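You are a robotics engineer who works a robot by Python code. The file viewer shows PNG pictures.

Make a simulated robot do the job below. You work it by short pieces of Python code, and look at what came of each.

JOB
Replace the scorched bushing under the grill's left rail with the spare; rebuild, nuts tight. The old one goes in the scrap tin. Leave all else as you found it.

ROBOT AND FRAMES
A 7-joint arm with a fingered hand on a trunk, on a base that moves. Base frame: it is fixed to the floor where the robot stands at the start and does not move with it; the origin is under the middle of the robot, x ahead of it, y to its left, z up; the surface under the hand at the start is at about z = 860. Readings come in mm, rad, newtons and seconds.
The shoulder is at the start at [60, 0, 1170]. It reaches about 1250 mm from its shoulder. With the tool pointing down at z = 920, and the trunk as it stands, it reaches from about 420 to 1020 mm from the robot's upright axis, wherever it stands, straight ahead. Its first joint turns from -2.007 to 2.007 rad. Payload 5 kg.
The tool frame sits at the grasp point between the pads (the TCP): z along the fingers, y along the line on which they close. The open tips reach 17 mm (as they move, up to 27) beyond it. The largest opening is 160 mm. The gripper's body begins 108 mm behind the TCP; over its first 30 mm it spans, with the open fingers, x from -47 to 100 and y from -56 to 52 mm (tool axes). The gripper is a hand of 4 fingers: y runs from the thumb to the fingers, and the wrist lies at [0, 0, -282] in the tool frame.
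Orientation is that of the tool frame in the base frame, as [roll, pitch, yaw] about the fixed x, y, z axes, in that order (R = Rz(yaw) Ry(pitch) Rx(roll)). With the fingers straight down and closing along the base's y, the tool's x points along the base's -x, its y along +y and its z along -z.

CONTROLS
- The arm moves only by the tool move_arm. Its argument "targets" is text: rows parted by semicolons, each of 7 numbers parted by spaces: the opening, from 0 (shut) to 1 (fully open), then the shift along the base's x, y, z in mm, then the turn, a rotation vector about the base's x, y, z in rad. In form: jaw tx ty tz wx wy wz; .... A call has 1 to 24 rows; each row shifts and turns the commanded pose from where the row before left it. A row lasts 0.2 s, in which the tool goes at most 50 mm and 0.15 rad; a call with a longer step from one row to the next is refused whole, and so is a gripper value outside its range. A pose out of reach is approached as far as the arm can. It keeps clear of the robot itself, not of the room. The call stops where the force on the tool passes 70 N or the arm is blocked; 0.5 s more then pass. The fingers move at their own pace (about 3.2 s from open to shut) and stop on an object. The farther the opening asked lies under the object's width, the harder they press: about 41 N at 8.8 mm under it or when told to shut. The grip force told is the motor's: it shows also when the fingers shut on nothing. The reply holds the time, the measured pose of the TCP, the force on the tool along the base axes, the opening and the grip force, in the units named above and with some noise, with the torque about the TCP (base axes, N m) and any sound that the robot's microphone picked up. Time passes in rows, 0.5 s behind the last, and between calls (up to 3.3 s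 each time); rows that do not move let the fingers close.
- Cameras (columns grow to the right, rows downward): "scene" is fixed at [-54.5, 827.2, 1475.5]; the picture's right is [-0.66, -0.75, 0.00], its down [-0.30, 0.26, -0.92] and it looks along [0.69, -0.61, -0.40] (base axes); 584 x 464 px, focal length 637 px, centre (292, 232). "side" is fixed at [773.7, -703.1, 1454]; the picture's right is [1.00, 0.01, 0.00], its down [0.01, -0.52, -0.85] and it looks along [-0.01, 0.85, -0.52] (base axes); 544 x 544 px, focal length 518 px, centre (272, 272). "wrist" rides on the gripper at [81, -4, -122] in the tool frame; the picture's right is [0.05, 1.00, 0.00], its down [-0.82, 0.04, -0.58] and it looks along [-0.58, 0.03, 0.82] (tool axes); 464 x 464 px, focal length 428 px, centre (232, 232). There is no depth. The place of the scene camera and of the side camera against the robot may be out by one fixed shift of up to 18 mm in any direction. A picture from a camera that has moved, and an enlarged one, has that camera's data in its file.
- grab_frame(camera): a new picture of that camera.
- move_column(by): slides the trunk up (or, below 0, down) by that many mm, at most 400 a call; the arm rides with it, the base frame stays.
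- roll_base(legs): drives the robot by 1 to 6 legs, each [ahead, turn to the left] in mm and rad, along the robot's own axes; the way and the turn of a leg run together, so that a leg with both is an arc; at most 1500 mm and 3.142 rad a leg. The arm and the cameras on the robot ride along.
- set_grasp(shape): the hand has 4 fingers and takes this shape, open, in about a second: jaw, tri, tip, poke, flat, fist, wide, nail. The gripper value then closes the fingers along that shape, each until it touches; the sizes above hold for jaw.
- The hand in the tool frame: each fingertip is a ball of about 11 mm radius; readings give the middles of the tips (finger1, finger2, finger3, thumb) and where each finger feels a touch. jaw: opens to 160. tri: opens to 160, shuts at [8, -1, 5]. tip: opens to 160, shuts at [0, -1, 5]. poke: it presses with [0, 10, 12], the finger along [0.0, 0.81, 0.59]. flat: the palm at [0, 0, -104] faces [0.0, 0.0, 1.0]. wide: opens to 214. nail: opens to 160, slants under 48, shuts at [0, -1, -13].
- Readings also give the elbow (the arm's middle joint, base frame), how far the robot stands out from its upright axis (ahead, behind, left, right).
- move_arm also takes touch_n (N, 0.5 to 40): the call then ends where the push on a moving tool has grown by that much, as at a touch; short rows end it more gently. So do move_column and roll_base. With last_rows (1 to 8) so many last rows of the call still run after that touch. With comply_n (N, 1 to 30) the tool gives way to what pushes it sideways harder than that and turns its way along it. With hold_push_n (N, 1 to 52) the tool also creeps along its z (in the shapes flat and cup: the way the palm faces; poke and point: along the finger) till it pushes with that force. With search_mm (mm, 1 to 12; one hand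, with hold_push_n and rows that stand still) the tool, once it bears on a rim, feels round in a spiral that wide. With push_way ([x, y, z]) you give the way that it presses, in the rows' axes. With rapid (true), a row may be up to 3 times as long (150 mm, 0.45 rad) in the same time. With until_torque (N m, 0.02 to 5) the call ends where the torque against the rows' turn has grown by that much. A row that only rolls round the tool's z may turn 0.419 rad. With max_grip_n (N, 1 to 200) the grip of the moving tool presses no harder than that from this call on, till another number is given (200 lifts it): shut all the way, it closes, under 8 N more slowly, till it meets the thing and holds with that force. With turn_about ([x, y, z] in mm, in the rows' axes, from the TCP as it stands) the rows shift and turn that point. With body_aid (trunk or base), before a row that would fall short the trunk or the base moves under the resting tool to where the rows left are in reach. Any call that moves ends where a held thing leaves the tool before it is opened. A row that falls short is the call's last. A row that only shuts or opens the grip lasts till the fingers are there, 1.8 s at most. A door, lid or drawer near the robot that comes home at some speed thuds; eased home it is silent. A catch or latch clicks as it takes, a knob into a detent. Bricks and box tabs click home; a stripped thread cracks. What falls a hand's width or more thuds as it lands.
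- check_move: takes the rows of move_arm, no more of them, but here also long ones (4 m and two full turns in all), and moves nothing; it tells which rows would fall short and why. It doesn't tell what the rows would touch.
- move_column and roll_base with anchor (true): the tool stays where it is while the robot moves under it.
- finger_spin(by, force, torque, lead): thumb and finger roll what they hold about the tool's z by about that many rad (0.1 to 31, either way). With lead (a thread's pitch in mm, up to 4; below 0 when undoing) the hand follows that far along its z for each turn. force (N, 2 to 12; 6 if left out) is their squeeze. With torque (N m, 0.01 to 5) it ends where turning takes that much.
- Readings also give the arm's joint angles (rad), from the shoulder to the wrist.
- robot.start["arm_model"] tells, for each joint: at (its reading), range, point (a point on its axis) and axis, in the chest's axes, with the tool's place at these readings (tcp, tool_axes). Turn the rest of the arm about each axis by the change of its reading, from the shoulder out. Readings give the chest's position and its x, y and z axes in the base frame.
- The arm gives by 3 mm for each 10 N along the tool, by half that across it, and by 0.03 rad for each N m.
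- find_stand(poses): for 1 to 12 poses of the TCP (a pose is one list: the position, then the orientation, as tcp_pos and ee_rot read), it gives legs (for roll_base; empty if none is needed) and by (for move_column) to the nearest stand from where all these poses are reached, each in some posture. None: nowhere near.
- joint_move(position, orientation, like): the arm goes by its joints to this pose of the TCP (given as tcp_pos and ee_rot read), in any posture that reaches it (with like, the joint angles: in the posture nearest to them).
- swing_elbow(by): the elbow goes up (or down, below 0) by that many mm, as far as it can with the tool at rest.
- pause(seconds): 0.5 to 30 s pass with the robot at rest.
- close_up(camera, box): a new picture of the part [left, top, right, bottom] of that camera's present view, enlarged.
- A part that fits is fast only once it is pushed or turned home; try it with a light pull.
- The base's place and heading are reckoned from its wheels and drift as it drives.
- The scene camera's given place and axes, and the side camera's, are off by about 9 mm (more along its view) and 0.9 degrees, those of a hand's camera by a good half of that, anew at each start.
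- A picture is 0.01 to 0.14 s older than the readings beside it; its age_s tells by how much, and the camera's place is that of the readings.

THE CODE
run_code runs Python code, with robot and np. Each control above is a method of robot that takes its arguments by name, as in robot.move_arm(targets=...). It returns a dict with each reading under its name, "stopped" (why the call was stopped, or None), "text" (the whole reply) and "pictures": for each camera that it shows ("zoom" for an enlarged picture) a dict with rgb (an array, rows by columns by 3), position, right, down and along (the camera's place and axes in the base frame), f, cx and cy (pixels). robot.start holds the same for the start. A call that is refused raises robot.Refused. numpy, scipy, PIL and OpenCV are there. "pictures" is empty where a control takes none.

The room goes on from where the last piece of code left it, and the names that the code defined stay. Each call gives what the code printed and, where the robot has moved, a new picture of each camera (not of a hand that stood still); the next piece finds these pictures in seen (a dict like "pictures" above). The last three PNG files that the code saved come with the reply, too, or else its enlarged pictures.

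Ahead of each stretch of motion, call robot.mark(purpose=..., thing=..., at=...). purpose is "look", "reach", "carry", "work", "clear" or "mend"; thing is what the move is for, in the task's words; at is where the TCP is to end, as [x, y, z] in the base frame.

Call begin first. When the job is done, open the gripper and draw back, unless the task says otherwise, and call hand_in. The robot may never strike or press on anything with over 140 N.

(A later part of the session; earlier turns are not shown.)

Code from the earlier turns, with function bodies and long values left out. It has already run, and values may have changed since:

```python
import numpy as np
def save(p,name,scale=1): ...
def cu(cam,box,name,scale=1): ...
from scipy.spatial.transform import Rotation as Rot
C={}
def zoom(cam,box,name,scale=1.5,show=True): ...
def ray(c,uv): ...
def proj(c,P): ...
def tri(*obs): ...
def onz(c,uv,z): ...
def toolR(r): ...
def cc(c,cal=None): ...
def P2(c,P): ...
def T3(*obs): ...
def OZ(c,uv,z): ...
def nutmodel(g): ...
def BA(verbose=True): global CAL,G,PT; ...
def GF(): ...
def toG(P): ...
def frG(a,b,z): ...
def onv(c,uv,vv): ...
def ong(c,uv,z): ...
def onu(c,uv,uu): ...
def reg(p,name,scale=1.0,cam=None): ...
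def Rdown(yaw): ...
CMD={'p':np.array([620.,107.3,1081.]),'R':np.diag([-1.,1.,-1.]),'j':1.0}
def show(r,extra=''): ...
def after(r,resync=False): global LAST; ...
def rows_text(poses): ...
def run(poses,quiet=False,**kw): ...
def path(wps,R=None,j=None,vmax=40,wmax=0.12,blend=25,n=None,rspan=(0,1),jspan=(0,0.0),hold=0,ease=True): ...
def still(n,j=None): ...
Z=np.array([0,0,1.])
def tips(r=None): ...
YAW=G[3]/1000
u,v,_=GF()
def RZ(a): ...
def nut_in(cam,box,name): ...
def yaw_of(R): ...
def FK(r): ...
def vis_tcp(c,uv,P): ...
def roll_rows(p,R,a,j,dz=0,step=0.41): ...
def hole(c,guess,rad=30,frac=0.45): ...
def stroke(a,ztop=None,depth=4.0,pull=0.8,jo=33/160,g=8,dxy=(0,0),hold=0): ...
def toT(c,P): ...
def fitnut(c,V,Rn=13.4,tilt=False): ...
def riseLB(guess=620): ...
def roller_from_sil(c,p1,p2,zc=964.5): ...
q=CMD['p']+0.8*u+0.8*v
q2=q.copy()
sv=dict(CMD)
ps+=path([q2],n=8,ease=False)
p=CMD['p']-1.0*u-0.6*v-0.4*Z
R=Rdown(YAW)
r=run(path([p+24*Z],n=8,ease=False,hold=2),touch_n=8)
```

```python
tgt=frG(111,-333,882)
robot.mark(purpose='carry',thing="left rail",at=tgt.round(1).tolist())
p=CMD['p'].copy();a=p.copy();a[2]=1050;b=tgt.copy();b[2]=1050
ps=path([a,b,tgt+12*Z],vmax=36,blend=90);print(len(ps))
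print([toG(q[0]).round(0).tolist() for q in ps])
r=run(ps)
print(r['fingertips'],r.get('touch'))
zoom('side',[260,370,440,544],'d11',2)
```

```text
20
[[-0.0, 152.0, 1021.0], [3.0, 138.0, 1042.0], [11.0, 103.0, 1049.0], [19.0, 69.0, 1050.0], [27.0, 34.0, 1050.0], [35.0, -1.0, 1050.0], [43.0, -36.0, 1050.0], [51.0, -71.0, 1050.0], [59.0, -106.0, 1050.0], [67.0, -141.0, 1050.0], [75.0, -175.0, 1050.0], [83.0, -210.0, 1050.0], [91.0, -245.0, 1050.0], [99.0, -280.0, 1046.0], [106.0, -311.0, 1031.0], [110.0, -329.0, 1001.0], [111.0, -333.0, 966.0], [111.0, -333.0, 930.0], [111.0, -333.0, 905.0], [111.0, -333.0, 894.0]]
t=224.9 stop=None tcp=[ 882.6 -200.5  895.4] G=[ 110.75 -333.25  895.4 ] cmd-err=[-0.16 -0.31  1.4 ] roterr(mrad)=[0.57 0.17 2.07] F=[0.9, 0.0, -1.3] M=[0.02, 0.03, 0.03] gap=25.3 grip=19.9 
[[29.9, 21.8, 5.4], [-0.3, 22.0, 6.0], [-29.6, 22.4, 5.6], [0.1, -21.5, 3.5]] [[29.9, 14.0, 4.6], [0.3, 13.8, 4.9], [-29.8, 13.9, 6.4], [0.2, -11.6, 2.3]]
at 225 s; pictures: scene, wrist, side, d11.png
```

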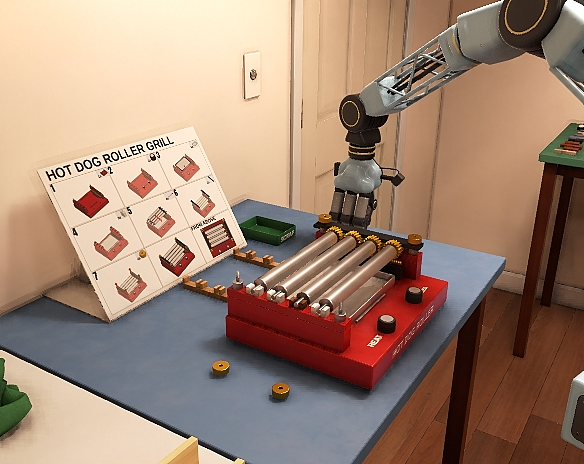

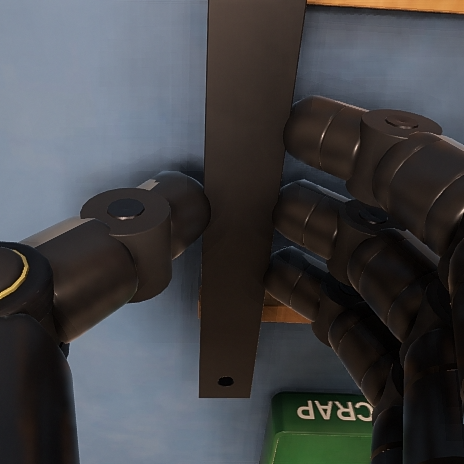

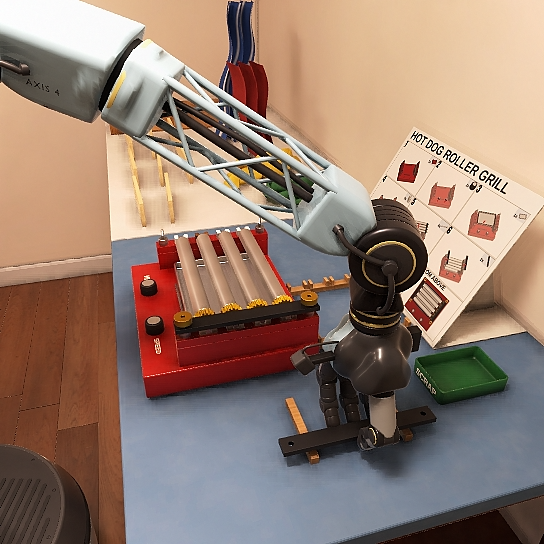

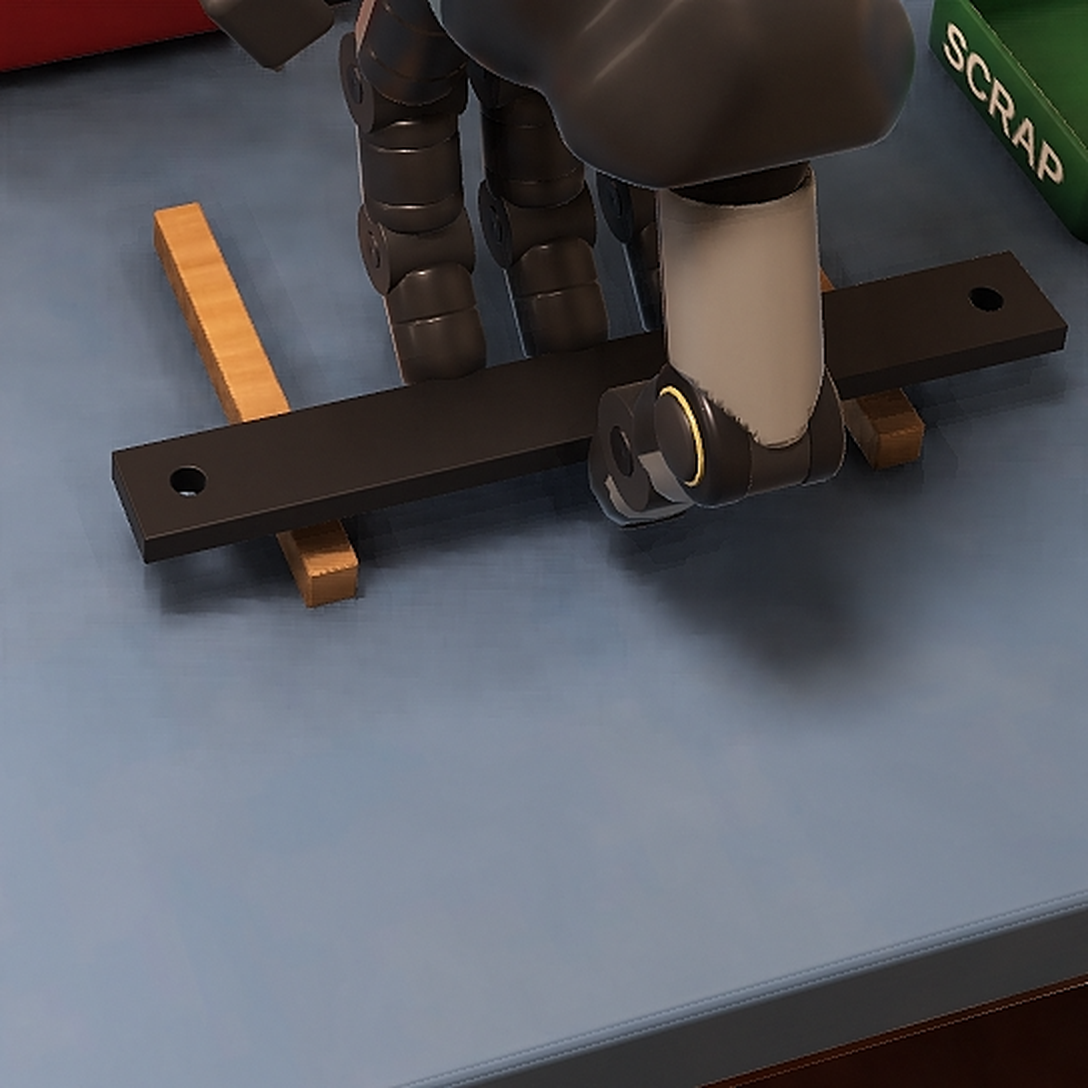

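```python
r=run(path([CMD['p']-17*Z],n=10,ease=False),touch_n=2.5)
print(r['fingertips'],r.get('touch'))
RAILPARK=CMD['p'].copy()
zoom('side',[260,370,440,544],'d12',2,show=False)
robot.mark(purpose='clear',thing="left rail",at=(CMD['p']+30*Z).round(1).tolist())
p=CMD['p'].copy();R=CMD['R']
r=run([(p,R,38/160),(p+5*Z,R,38/160),(p+18*Z,R,38/160),(p+40*Z,R,38/160)])
zoom('wrist',[0,0,464,464],'w22',2,show=False)
YR=YAW-np.pi/2
tgt=frG(-21.1,-8,982)
robot.mark(purpose='reach',thing="roller over the scorched bushing",at=tgt.round(1).tolist())
p=CMD['p'].copy();a=p.copy();a[2]=1060;b=tgt.copy();b[2]=1060
ps=path([a,b,tgt+28*Z],R=Rdown(YR),j=24/160,vmax=38,wmax=0.14,blend=70,rspan=(0.15,0.9),jspan=(0.3,0.6),hold=1);print(len(ps))
r=run(ps)
print(r['fingertips'],r['joint angles'])
zoom('wrist',[0,0,464,464],'w23',2)
zoom('side',[260,370,440,544],'d12',2)
```

```text
t=227.0 stop=stopped in row 8: the force on the tool changed by as much as was asked; the commanded pose now lies on the row's line, as far along as the tool got tcp=[ 882.  -201.2  883.5] G=[ 109.98 -333.75  883.5 ] cmd-err=[-0.76 -1.01  6.5 ] roterr(mrad)=[0.57 0.17 2.07] F=[0.6, 0.1, 2.2] M=[0.03, 0.03, -0.02] gap=25.4 grip=20.1 
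[[29.9, 21.8, 5.4], [-0.3, 22.0, 6.0], [-29.6, 22.4, 5.6], [0.1, -21.5, 3.5]] [[30.1, 14.8, 4.7], [-0.1, 13.2, 4.5], [-29.6, 13.8, 6.1], [-0.2, -12.1, 2.7]]
t=229.1 stop=None tcp=[ 879.9 -199.9  923.4] G=[ 108.34 -331.91  923.4 ] cmd-err=[-2.1  1.3 -0.1] roterr(mrad)=[ 0.58 -1.91 -0.  ] F=[0.3, 0.9, -0.7] M=[0.03, 0.0, -0.01] gap=38.5 grip=0.0 
18
t=232.9 stop=None tcp=[ 662.3   72.7 1008.7] G=[ -22.06   -8.4  1008.7 ] cmd-err=[-0.8  -0.65 -1.3 ] roterr(mrad)=[-1.75 -1.14 -6.32] F=[0.6, -0.7, -0.8] M=[0.03, 0.04, 0.0] gap=23.5 grip=0.0 
[[31.1, 23.7, 5.2], [0.1, 23.6, 6.9], [-29.7, 22.2, 6.7], [-0.4, -25.6, 3.7]] [-0.061, 0.463, 0.073, 1.927, -0.051, 0.752, -0.119]
at 233 s; pictures: scene, wrist, side, w23.png, d12.png
```

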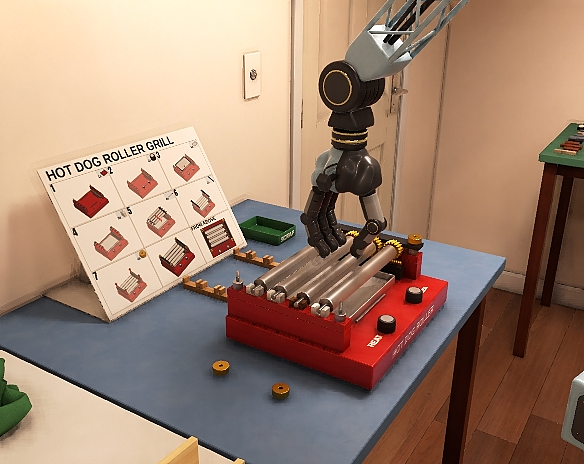

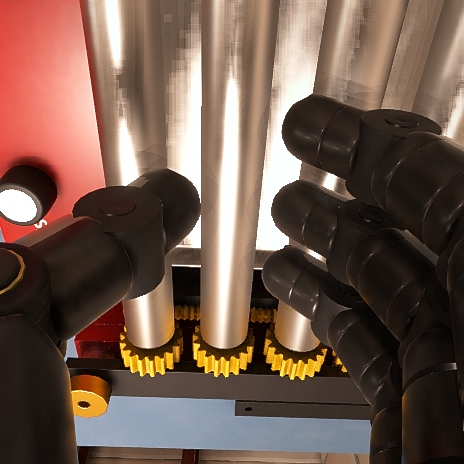

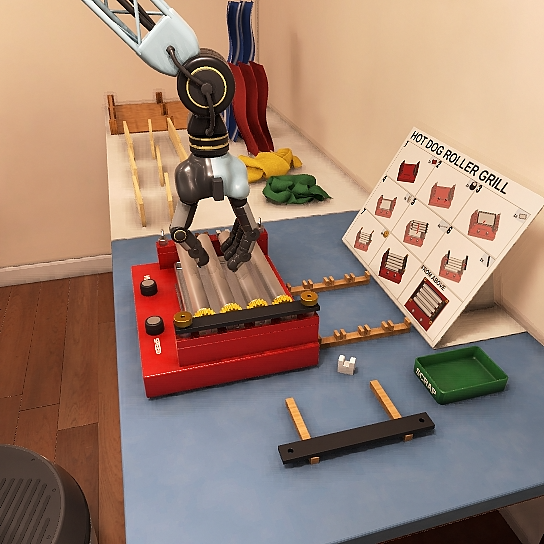

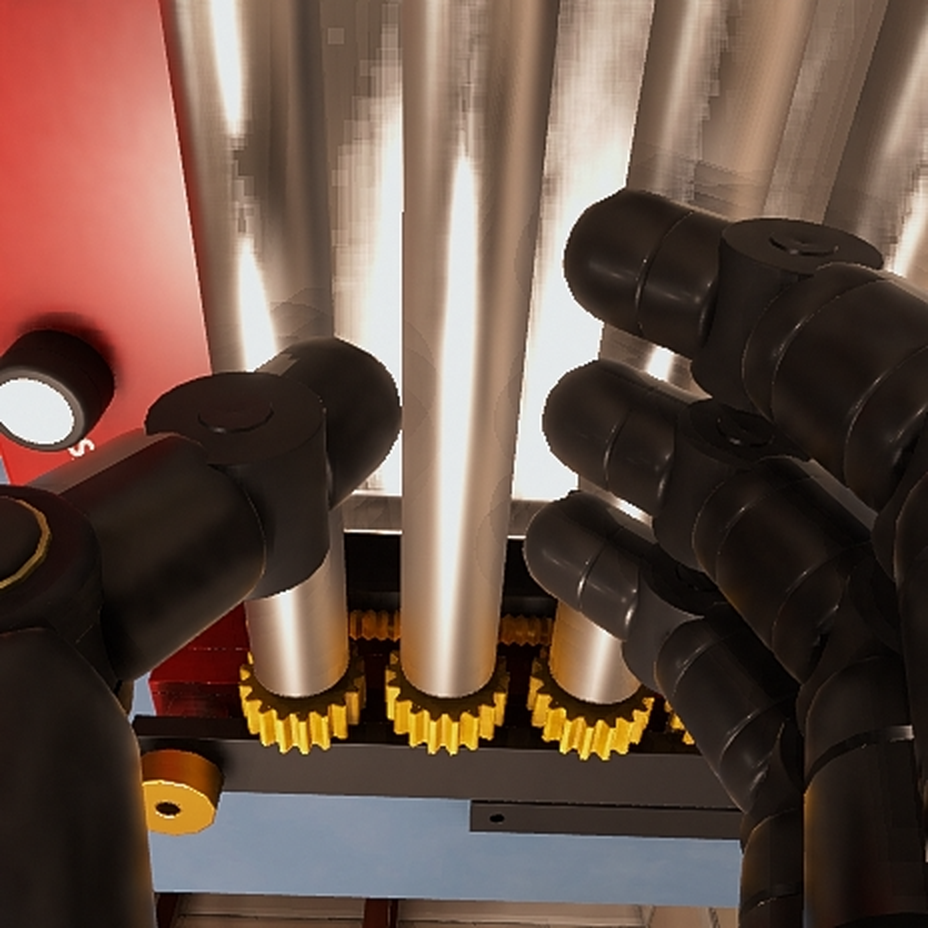

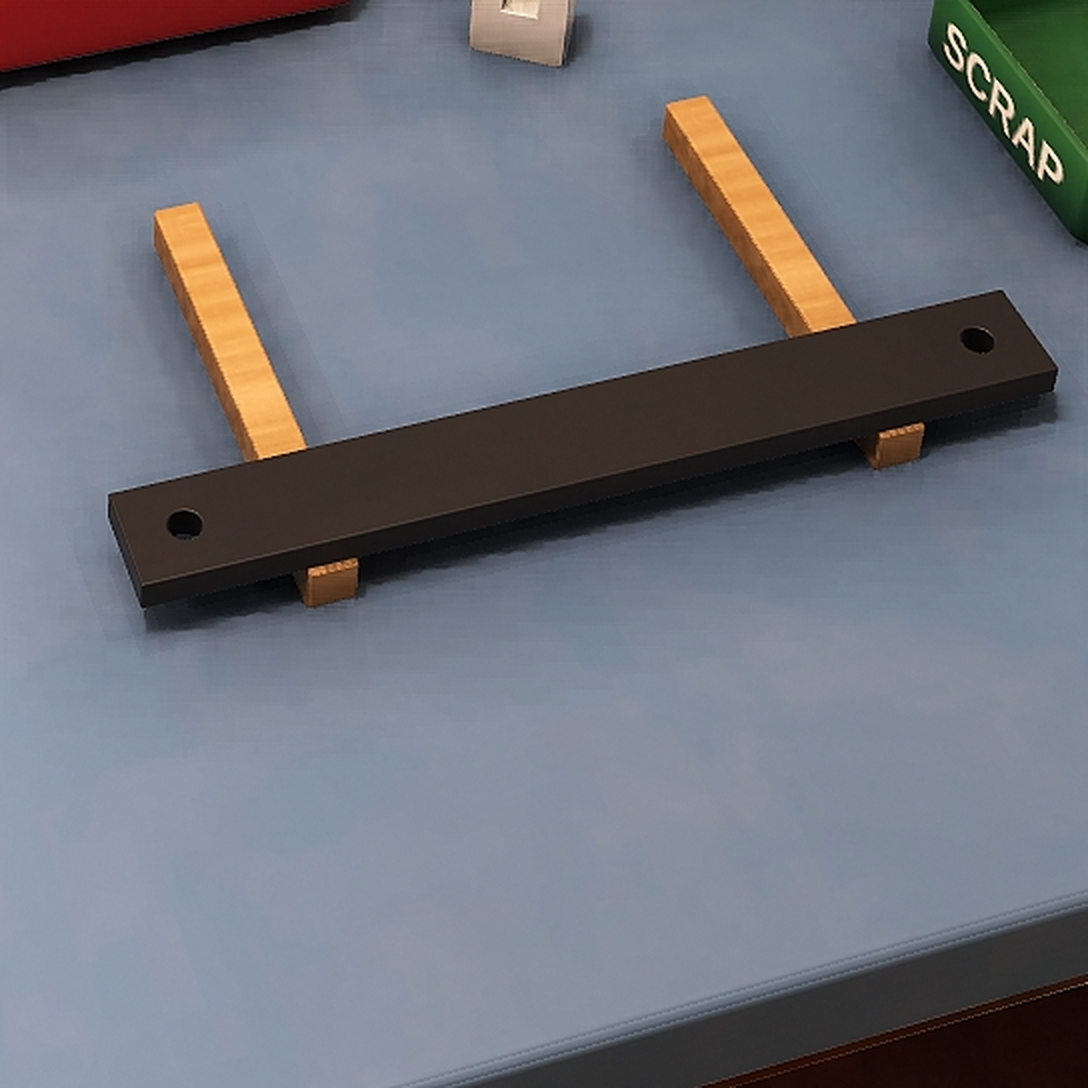

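```python
zoom('wrist',[160,290,290,400],'wGear0',2.3)
zoom('wrist',[150,0,330,180],'w24',2,show=False)
def sil(c,p1,p2,zc=964.5):
    uu,rr=roller_from_sil(c,p1,p2,zc);m=ong(c,(np.array(p1)+np.array(p2))/2,zc);return np.array([uu,m[1],rr])
print(sil('w23',(403,50),(556,50)),sil('w23',(403,300),(531,300)),sil('w23',(400,600),(501,600)),toG(C['w23']['t']))
print('RF nut',ong('w23',(167,808),993.45))
zoom('side',[195,285,265,355],'dGear0',2)
```

```text
[-20.93  42.94  13.7 ] [-20.68  -5.74  13.57] [-20.64 -94.49  13.73] [ -19.27   -9.46 1009.35]
RF nut [ -97.9  -151.48  993.45]
at 233 s; pictures: wGear0.png, dGear0.png
```

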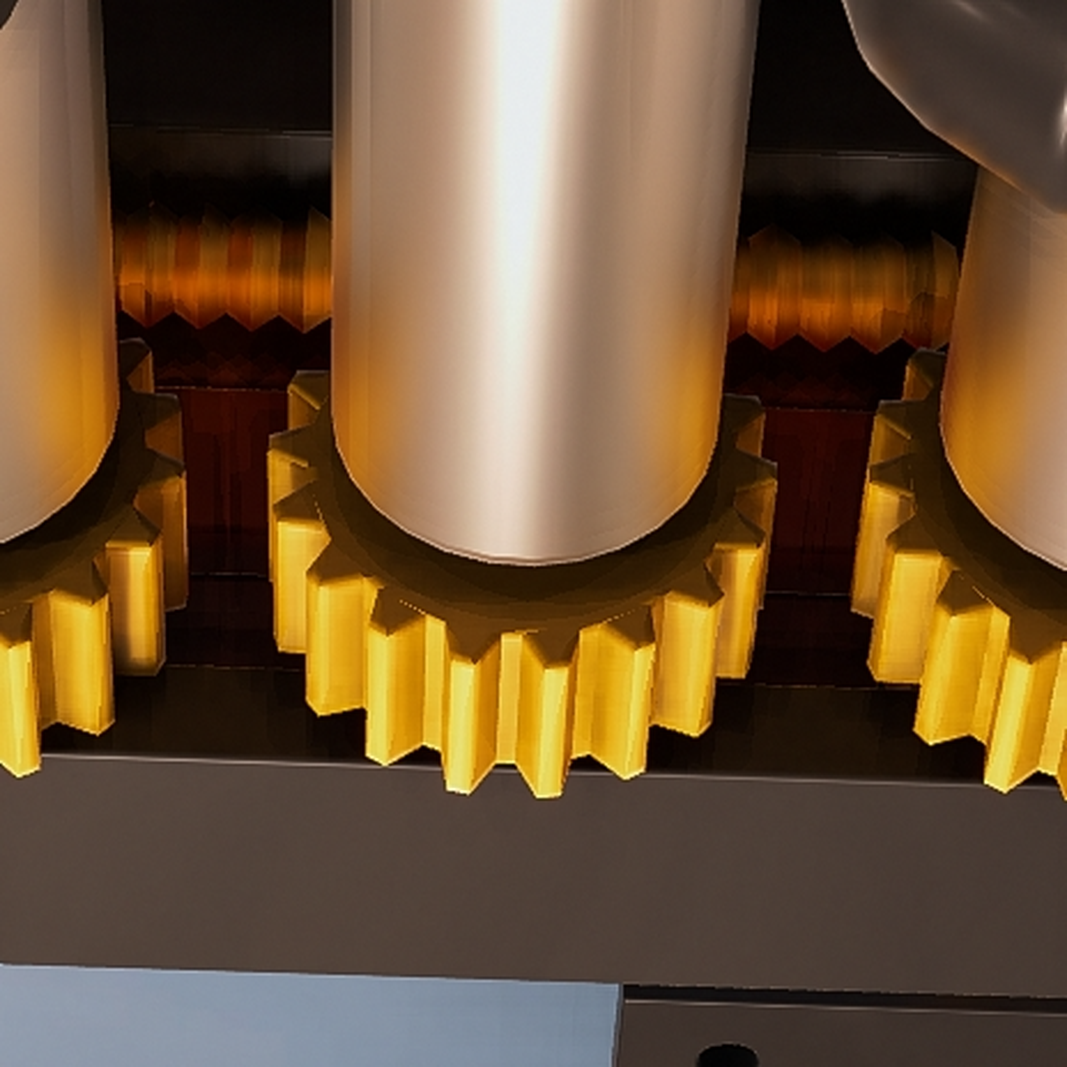

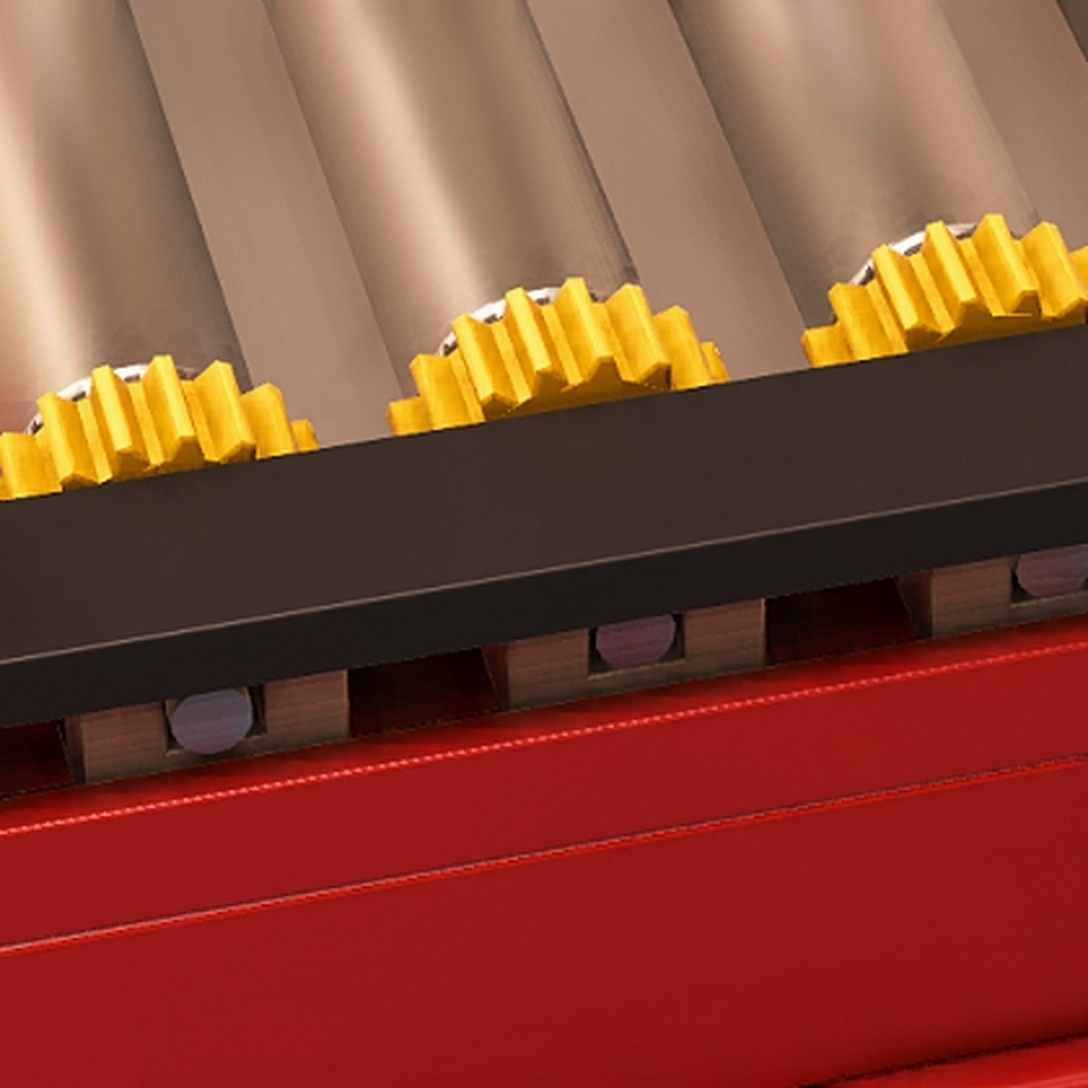

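```python
q=CMD['p']-0.3*u;q[2]=989
q2=q.copy();q2[2]=974
sv=dict(CMD);ps=path([q],j=18.5/160,n=4,ease=False);CMD['p']=q;CMD['j']=18.5/160;ps+=path([q2],n=10,ease=False);CMD.update(sv)
r=run(ps,touch_n=12,max_grip_n=15)
print(r['fingertips'],r.get('touch'),toG(tips()))
zoom('wrist',[92,60,372,340],'w25',2.3)
zoom('side',[170,220,260,310],'d13',2)
```

```text
t=235.9 stop=stopped in row 12: the force on the tool changed by as much as was asked; the commanded pose now lies on the row's line, as far along as the tool got tcp=[663.3  72.  984.4] G=[-21.3   -9.35 984.4 ] cmd-err=[ 0.49 -1.27 10.4 ] roterr(mrad)=[-1.18 -3.05 -6.32] F=[-0.1, 0.0, 3.0] M=[-0.02, -0.01, 0.03] gap=19.5 grip=0.2 
[[29.8, 20.2, 6.1], [0.0, 19.8, 5.8], [-30.8, 20.2, 5.6], [0.4, -22.3, 4.5]] [[30.4, 29.2, 8.3], [0.3, 27.8, 8.9], [-30.2, 23.1, 9.7], [-1.2, -25.5, 10.7]] [[ -0.89  20.31 978.29]
 [ -1.48  -9.49 978.65]
 [ -1.28 -40.29 978.91]
 [-43.58  -8.82 979.84]]
at 236 s; pictures: scene, wrist, side, w25.png, d13.png
```

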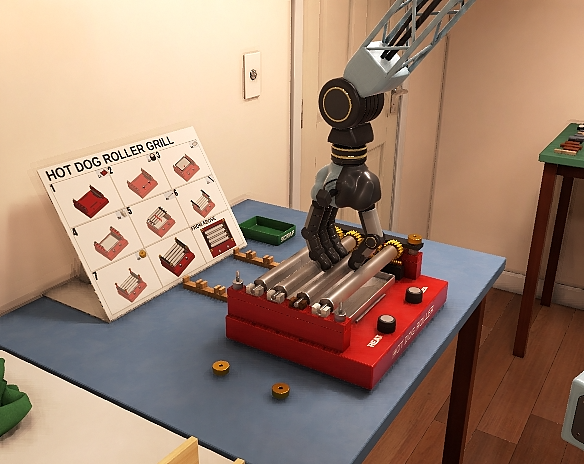

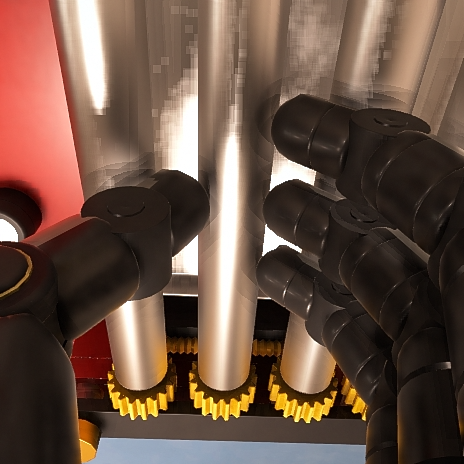

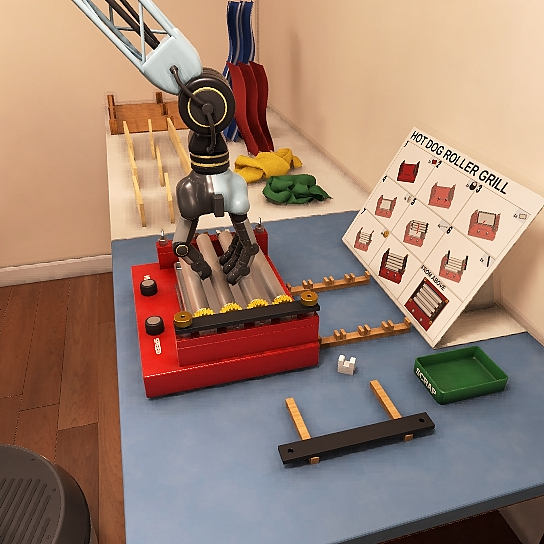

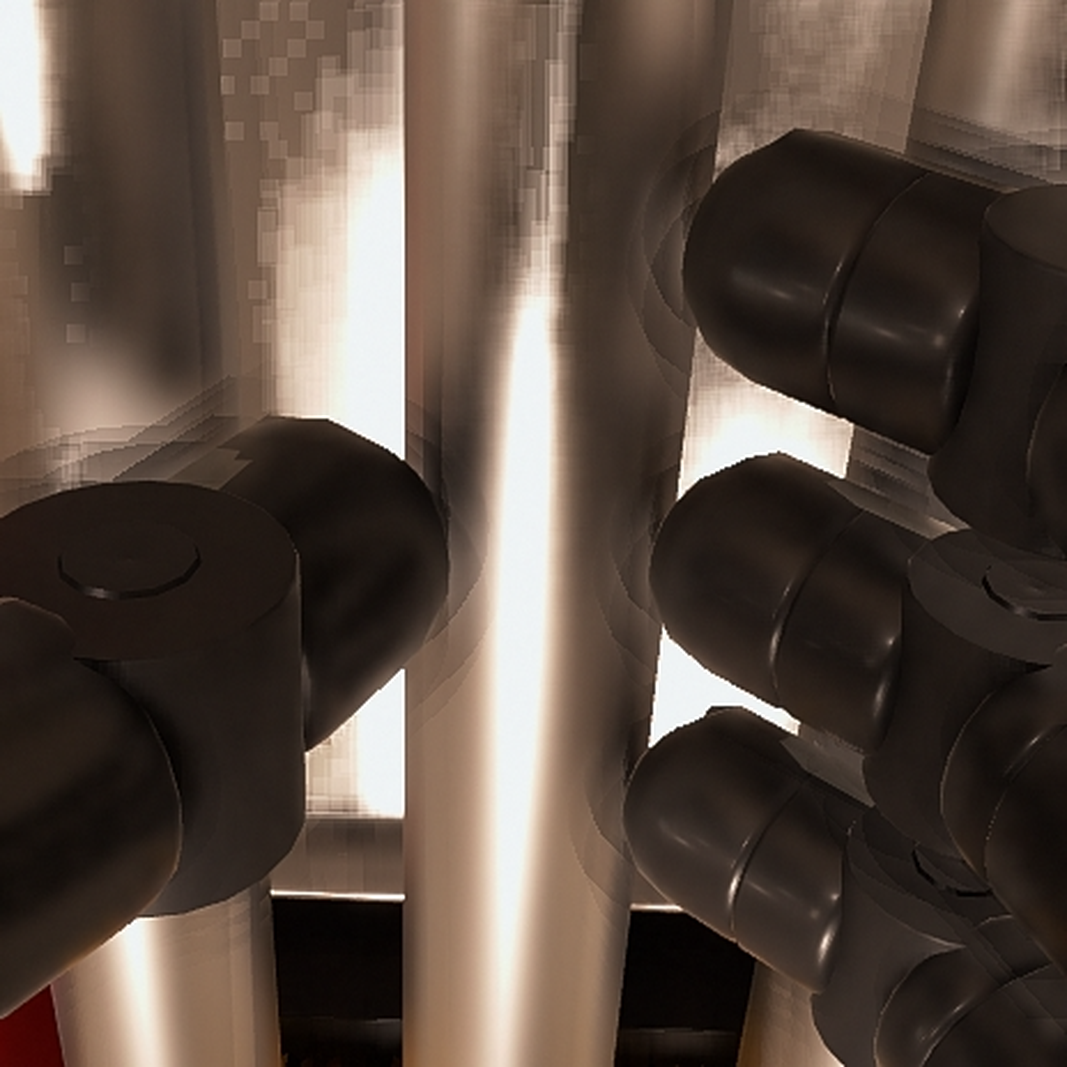

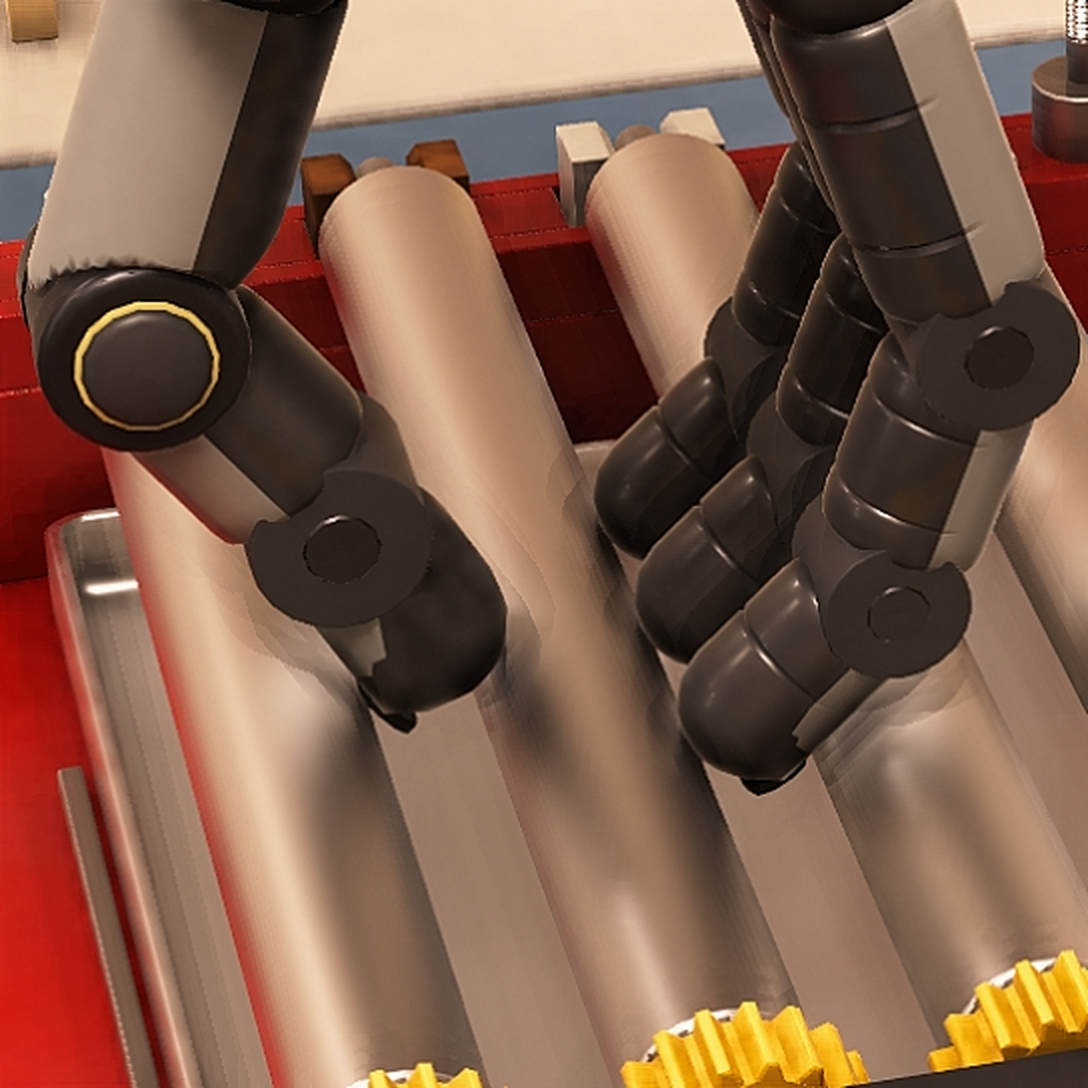

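```python
robot.mark(purpose='work',thing="roller over the scorched bushing",at=frG(-21.1,15,996).round(1).tolist())
p0=CMD['p'].copy();R=Rdown(YR)
p=p0-6.0*Z;j=CMD['j']
r=run([(p0-2*Z,R,j),(p0-4*Z,R,j),(p,R,j),(p,R,j),(p,R,j)],max_grip_n=15)
print(r['fingertips'],r.get('touch'),r.get('mean force'))
r=run([(p,R,0.0),(p,R,0.0),(p,R,0.0),(p,R,0.0)],max_grip_n=15)
print(r['fingertips'],r.get('touch'),r.get('mean force'))
zoom('wrist',[92,60,372,340],'w25',2.3)
zoom('side',[170,220,260,310],'d13',2)
```

```text
t=237.2 stop=None tcp=[662.   73.3 983.3] G=[-22.17  -7.74 983.3 ] cmd-err=[-1.3  1.3  4.9] roterr(mrad)=[-1.35 -9.38  3.7 ] F=[-1.8, -0.2, 13.6] M=[0.08, -0.13, 0.09] gap=19.2 grip=0.0 
[[30.4, 18.8, 6.0], [-0.5, 19.3, 5.6], [-29.9, 19.1, 6.0], [0.4, -22.3, 4.5]] [[29.9, 27.8, 6.3], [0.4, 28.4, 6.8], [-29.6, 26.4, 7.2], [0.5, -22.5, 9.6]] [-1.62, -0.08, 14.42]
t=238.5 stop=None tcp=[662.   73.3 983.1] G=[-22.17  -7.74 983.1 ] cmd-err=[-1.3  1.3  4.7] roterr(mrad)=[ 0.56 -8.8   3.69] F=[-1.9, -0.5, 13.6] M=[0.07, -0.11, -0.01] gap=18.4 grip=5.7 
[[30.4, 18.8, 6.0], [-0.5, 19.3, 5.6], [-29.9, 19.1, 6.0], [-0.6, -20.5, 4.0]] [[30.3, 22.7, 8.0], [-0.1, 22.1, 8.5], [-30.4, 18.5, 9.3], [0.9, -16.3, 9.4]] [-1.58, 0.12, 13.63]
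at 240 s; pictures: scene, wrist, side, w25.png, d13.png
```

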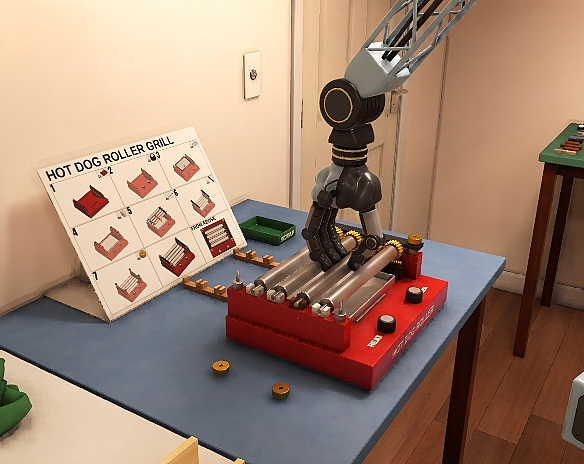

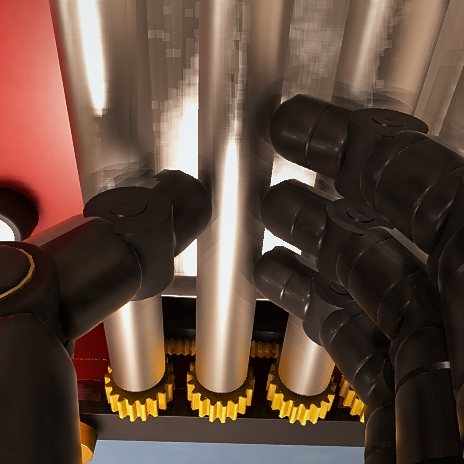

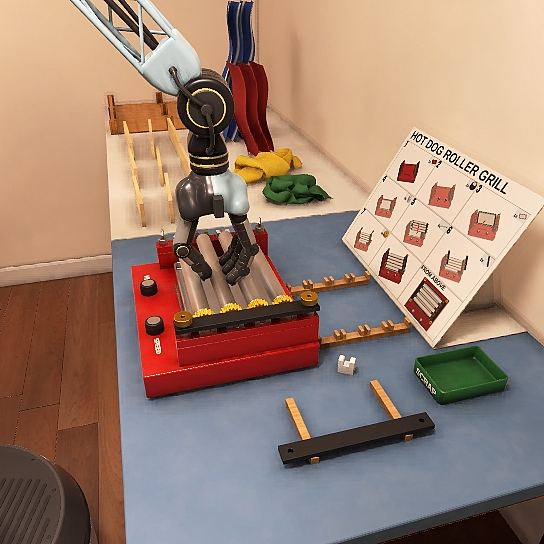

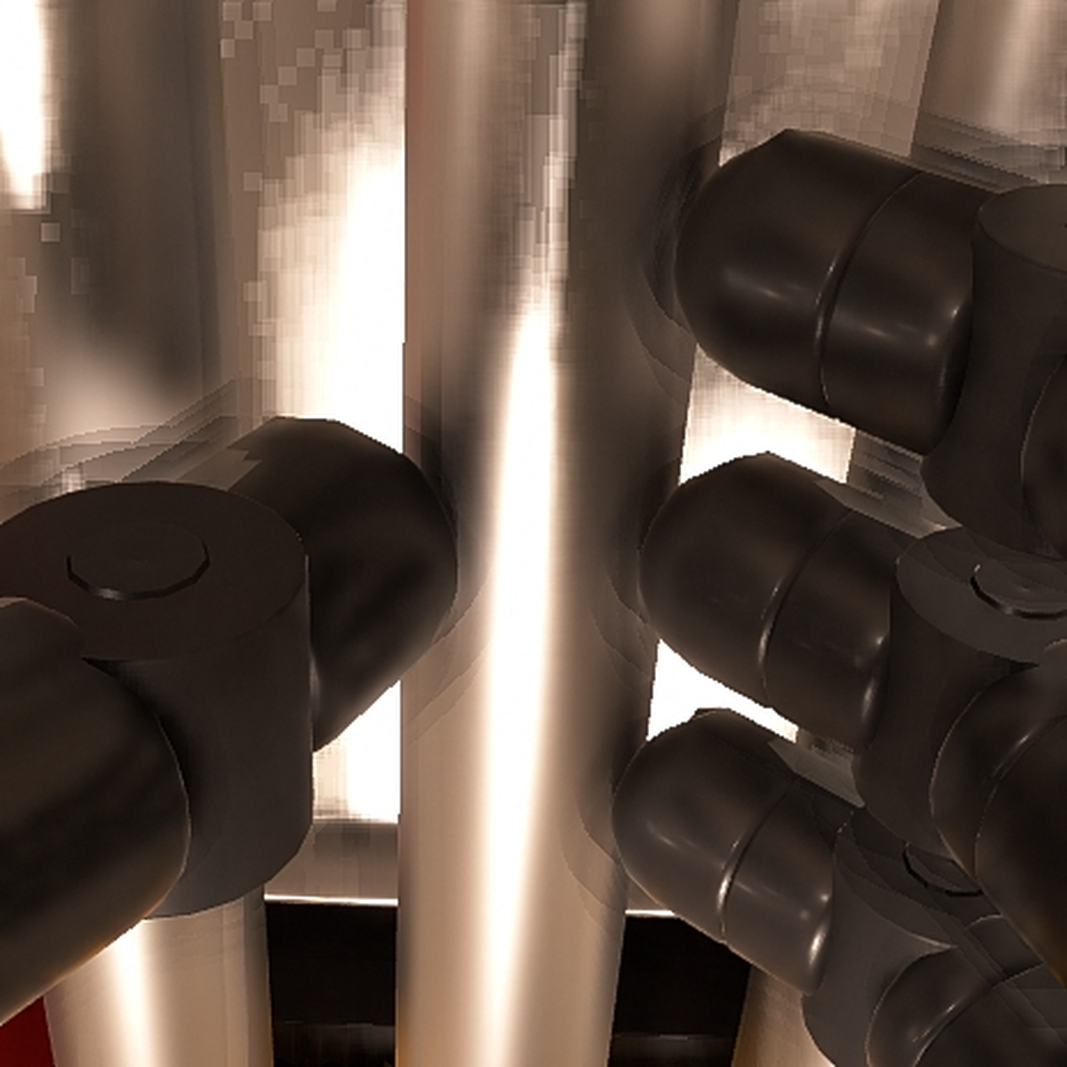

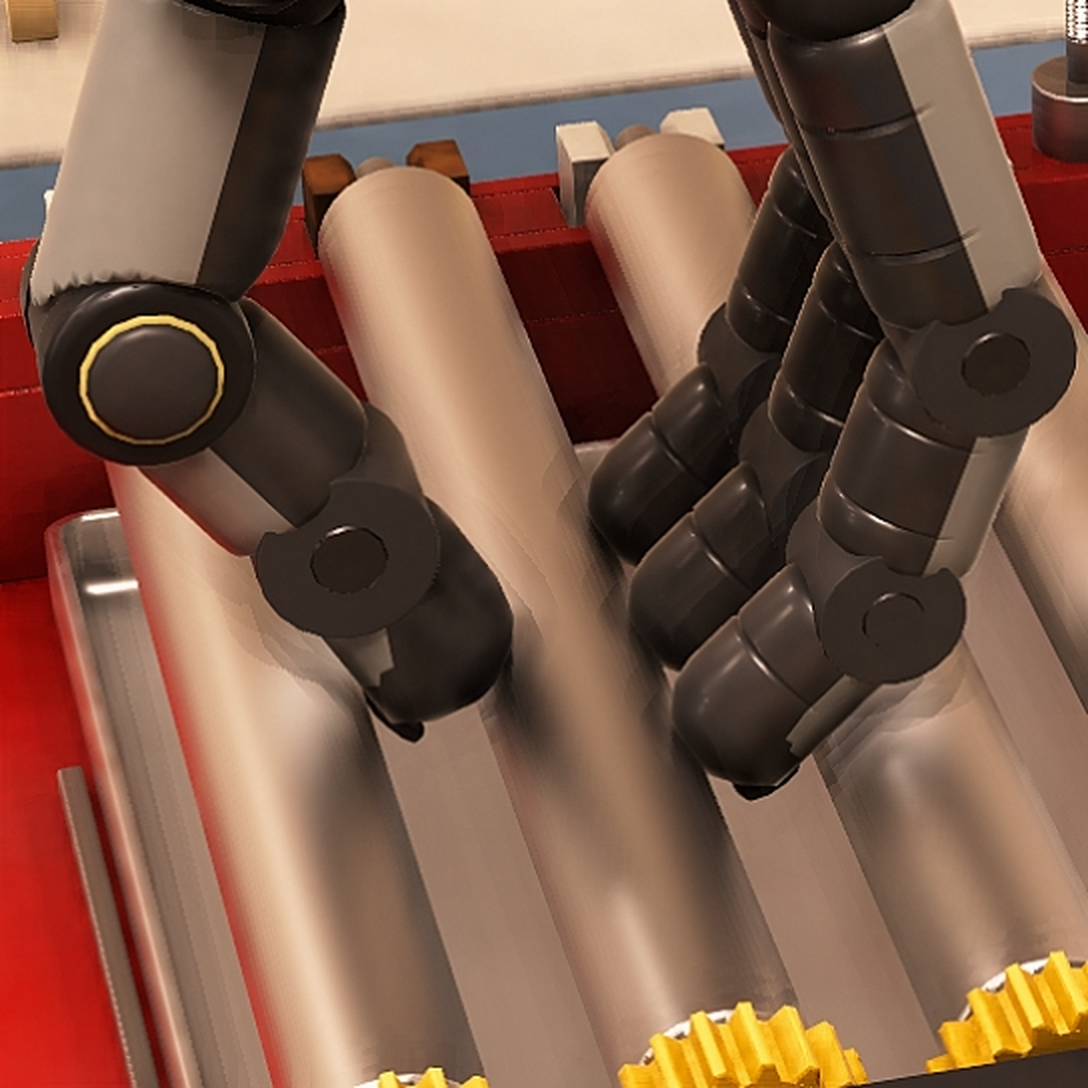

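```python
T0=CMD['p'].copy();T0[2]=983.0;RR0=Rdown(YR)
AP=frG(-21.1,-156.6,964.7)
def rpose(th,s=0,d=np.zeros(3),j=0.0):
    Q=Rot.from_rotvec(u*th).as_matrix()
    return (AP+Q@(T0-AP+s*v)+d,Q@RR0,j)
ps=[(CMD['p']+1.5*Z,RR0,0.0),(CMD['p']+3*Z,RR0,0.0),rpose(0)]+[rpose(t) for t in(0.008,0.016,0.024,0.032)]+[rpose(0.032)]*2
r=run(ps,max_grip_n=15)
print(r['fingertips'],r.get('touch'),r.get('mean force'))
zoom('wrist',[92,60,372,340],'w26',2.3)
zoom('side',[170,220,260,310],'d14',2)
zoom('scene',[255,255,345,326],'s12',2)
```

```text
t=246.7 stop=None tcp=[664.   72.1 987. ] G=[-20.6   -9.46 987.  ] cmd-err=[ 0.51  0.73 -0.7 ] roterr(mrad)=[-6.25 -3.53  0.63] F=[0.7, -0.2, -0.6] M=[0.0, 0.01, 0.02] gap=16.4 grip=4.9 
[[30.0, 17.0, 4.8], [0.4, 15.2, 5.0], [-30.2, 17.7, 5.4], [-0.3, -18.0, 3.0]] [None, [-0.6, 9.2, 12.4], [-30.7, 8.8, 12.2], [0.4, -11.7, 12.6]] [0.31, 0.37, 0.87]
at 247 s; pictures: scene, wrist, side, w26.png, d14.png, s12.png
```

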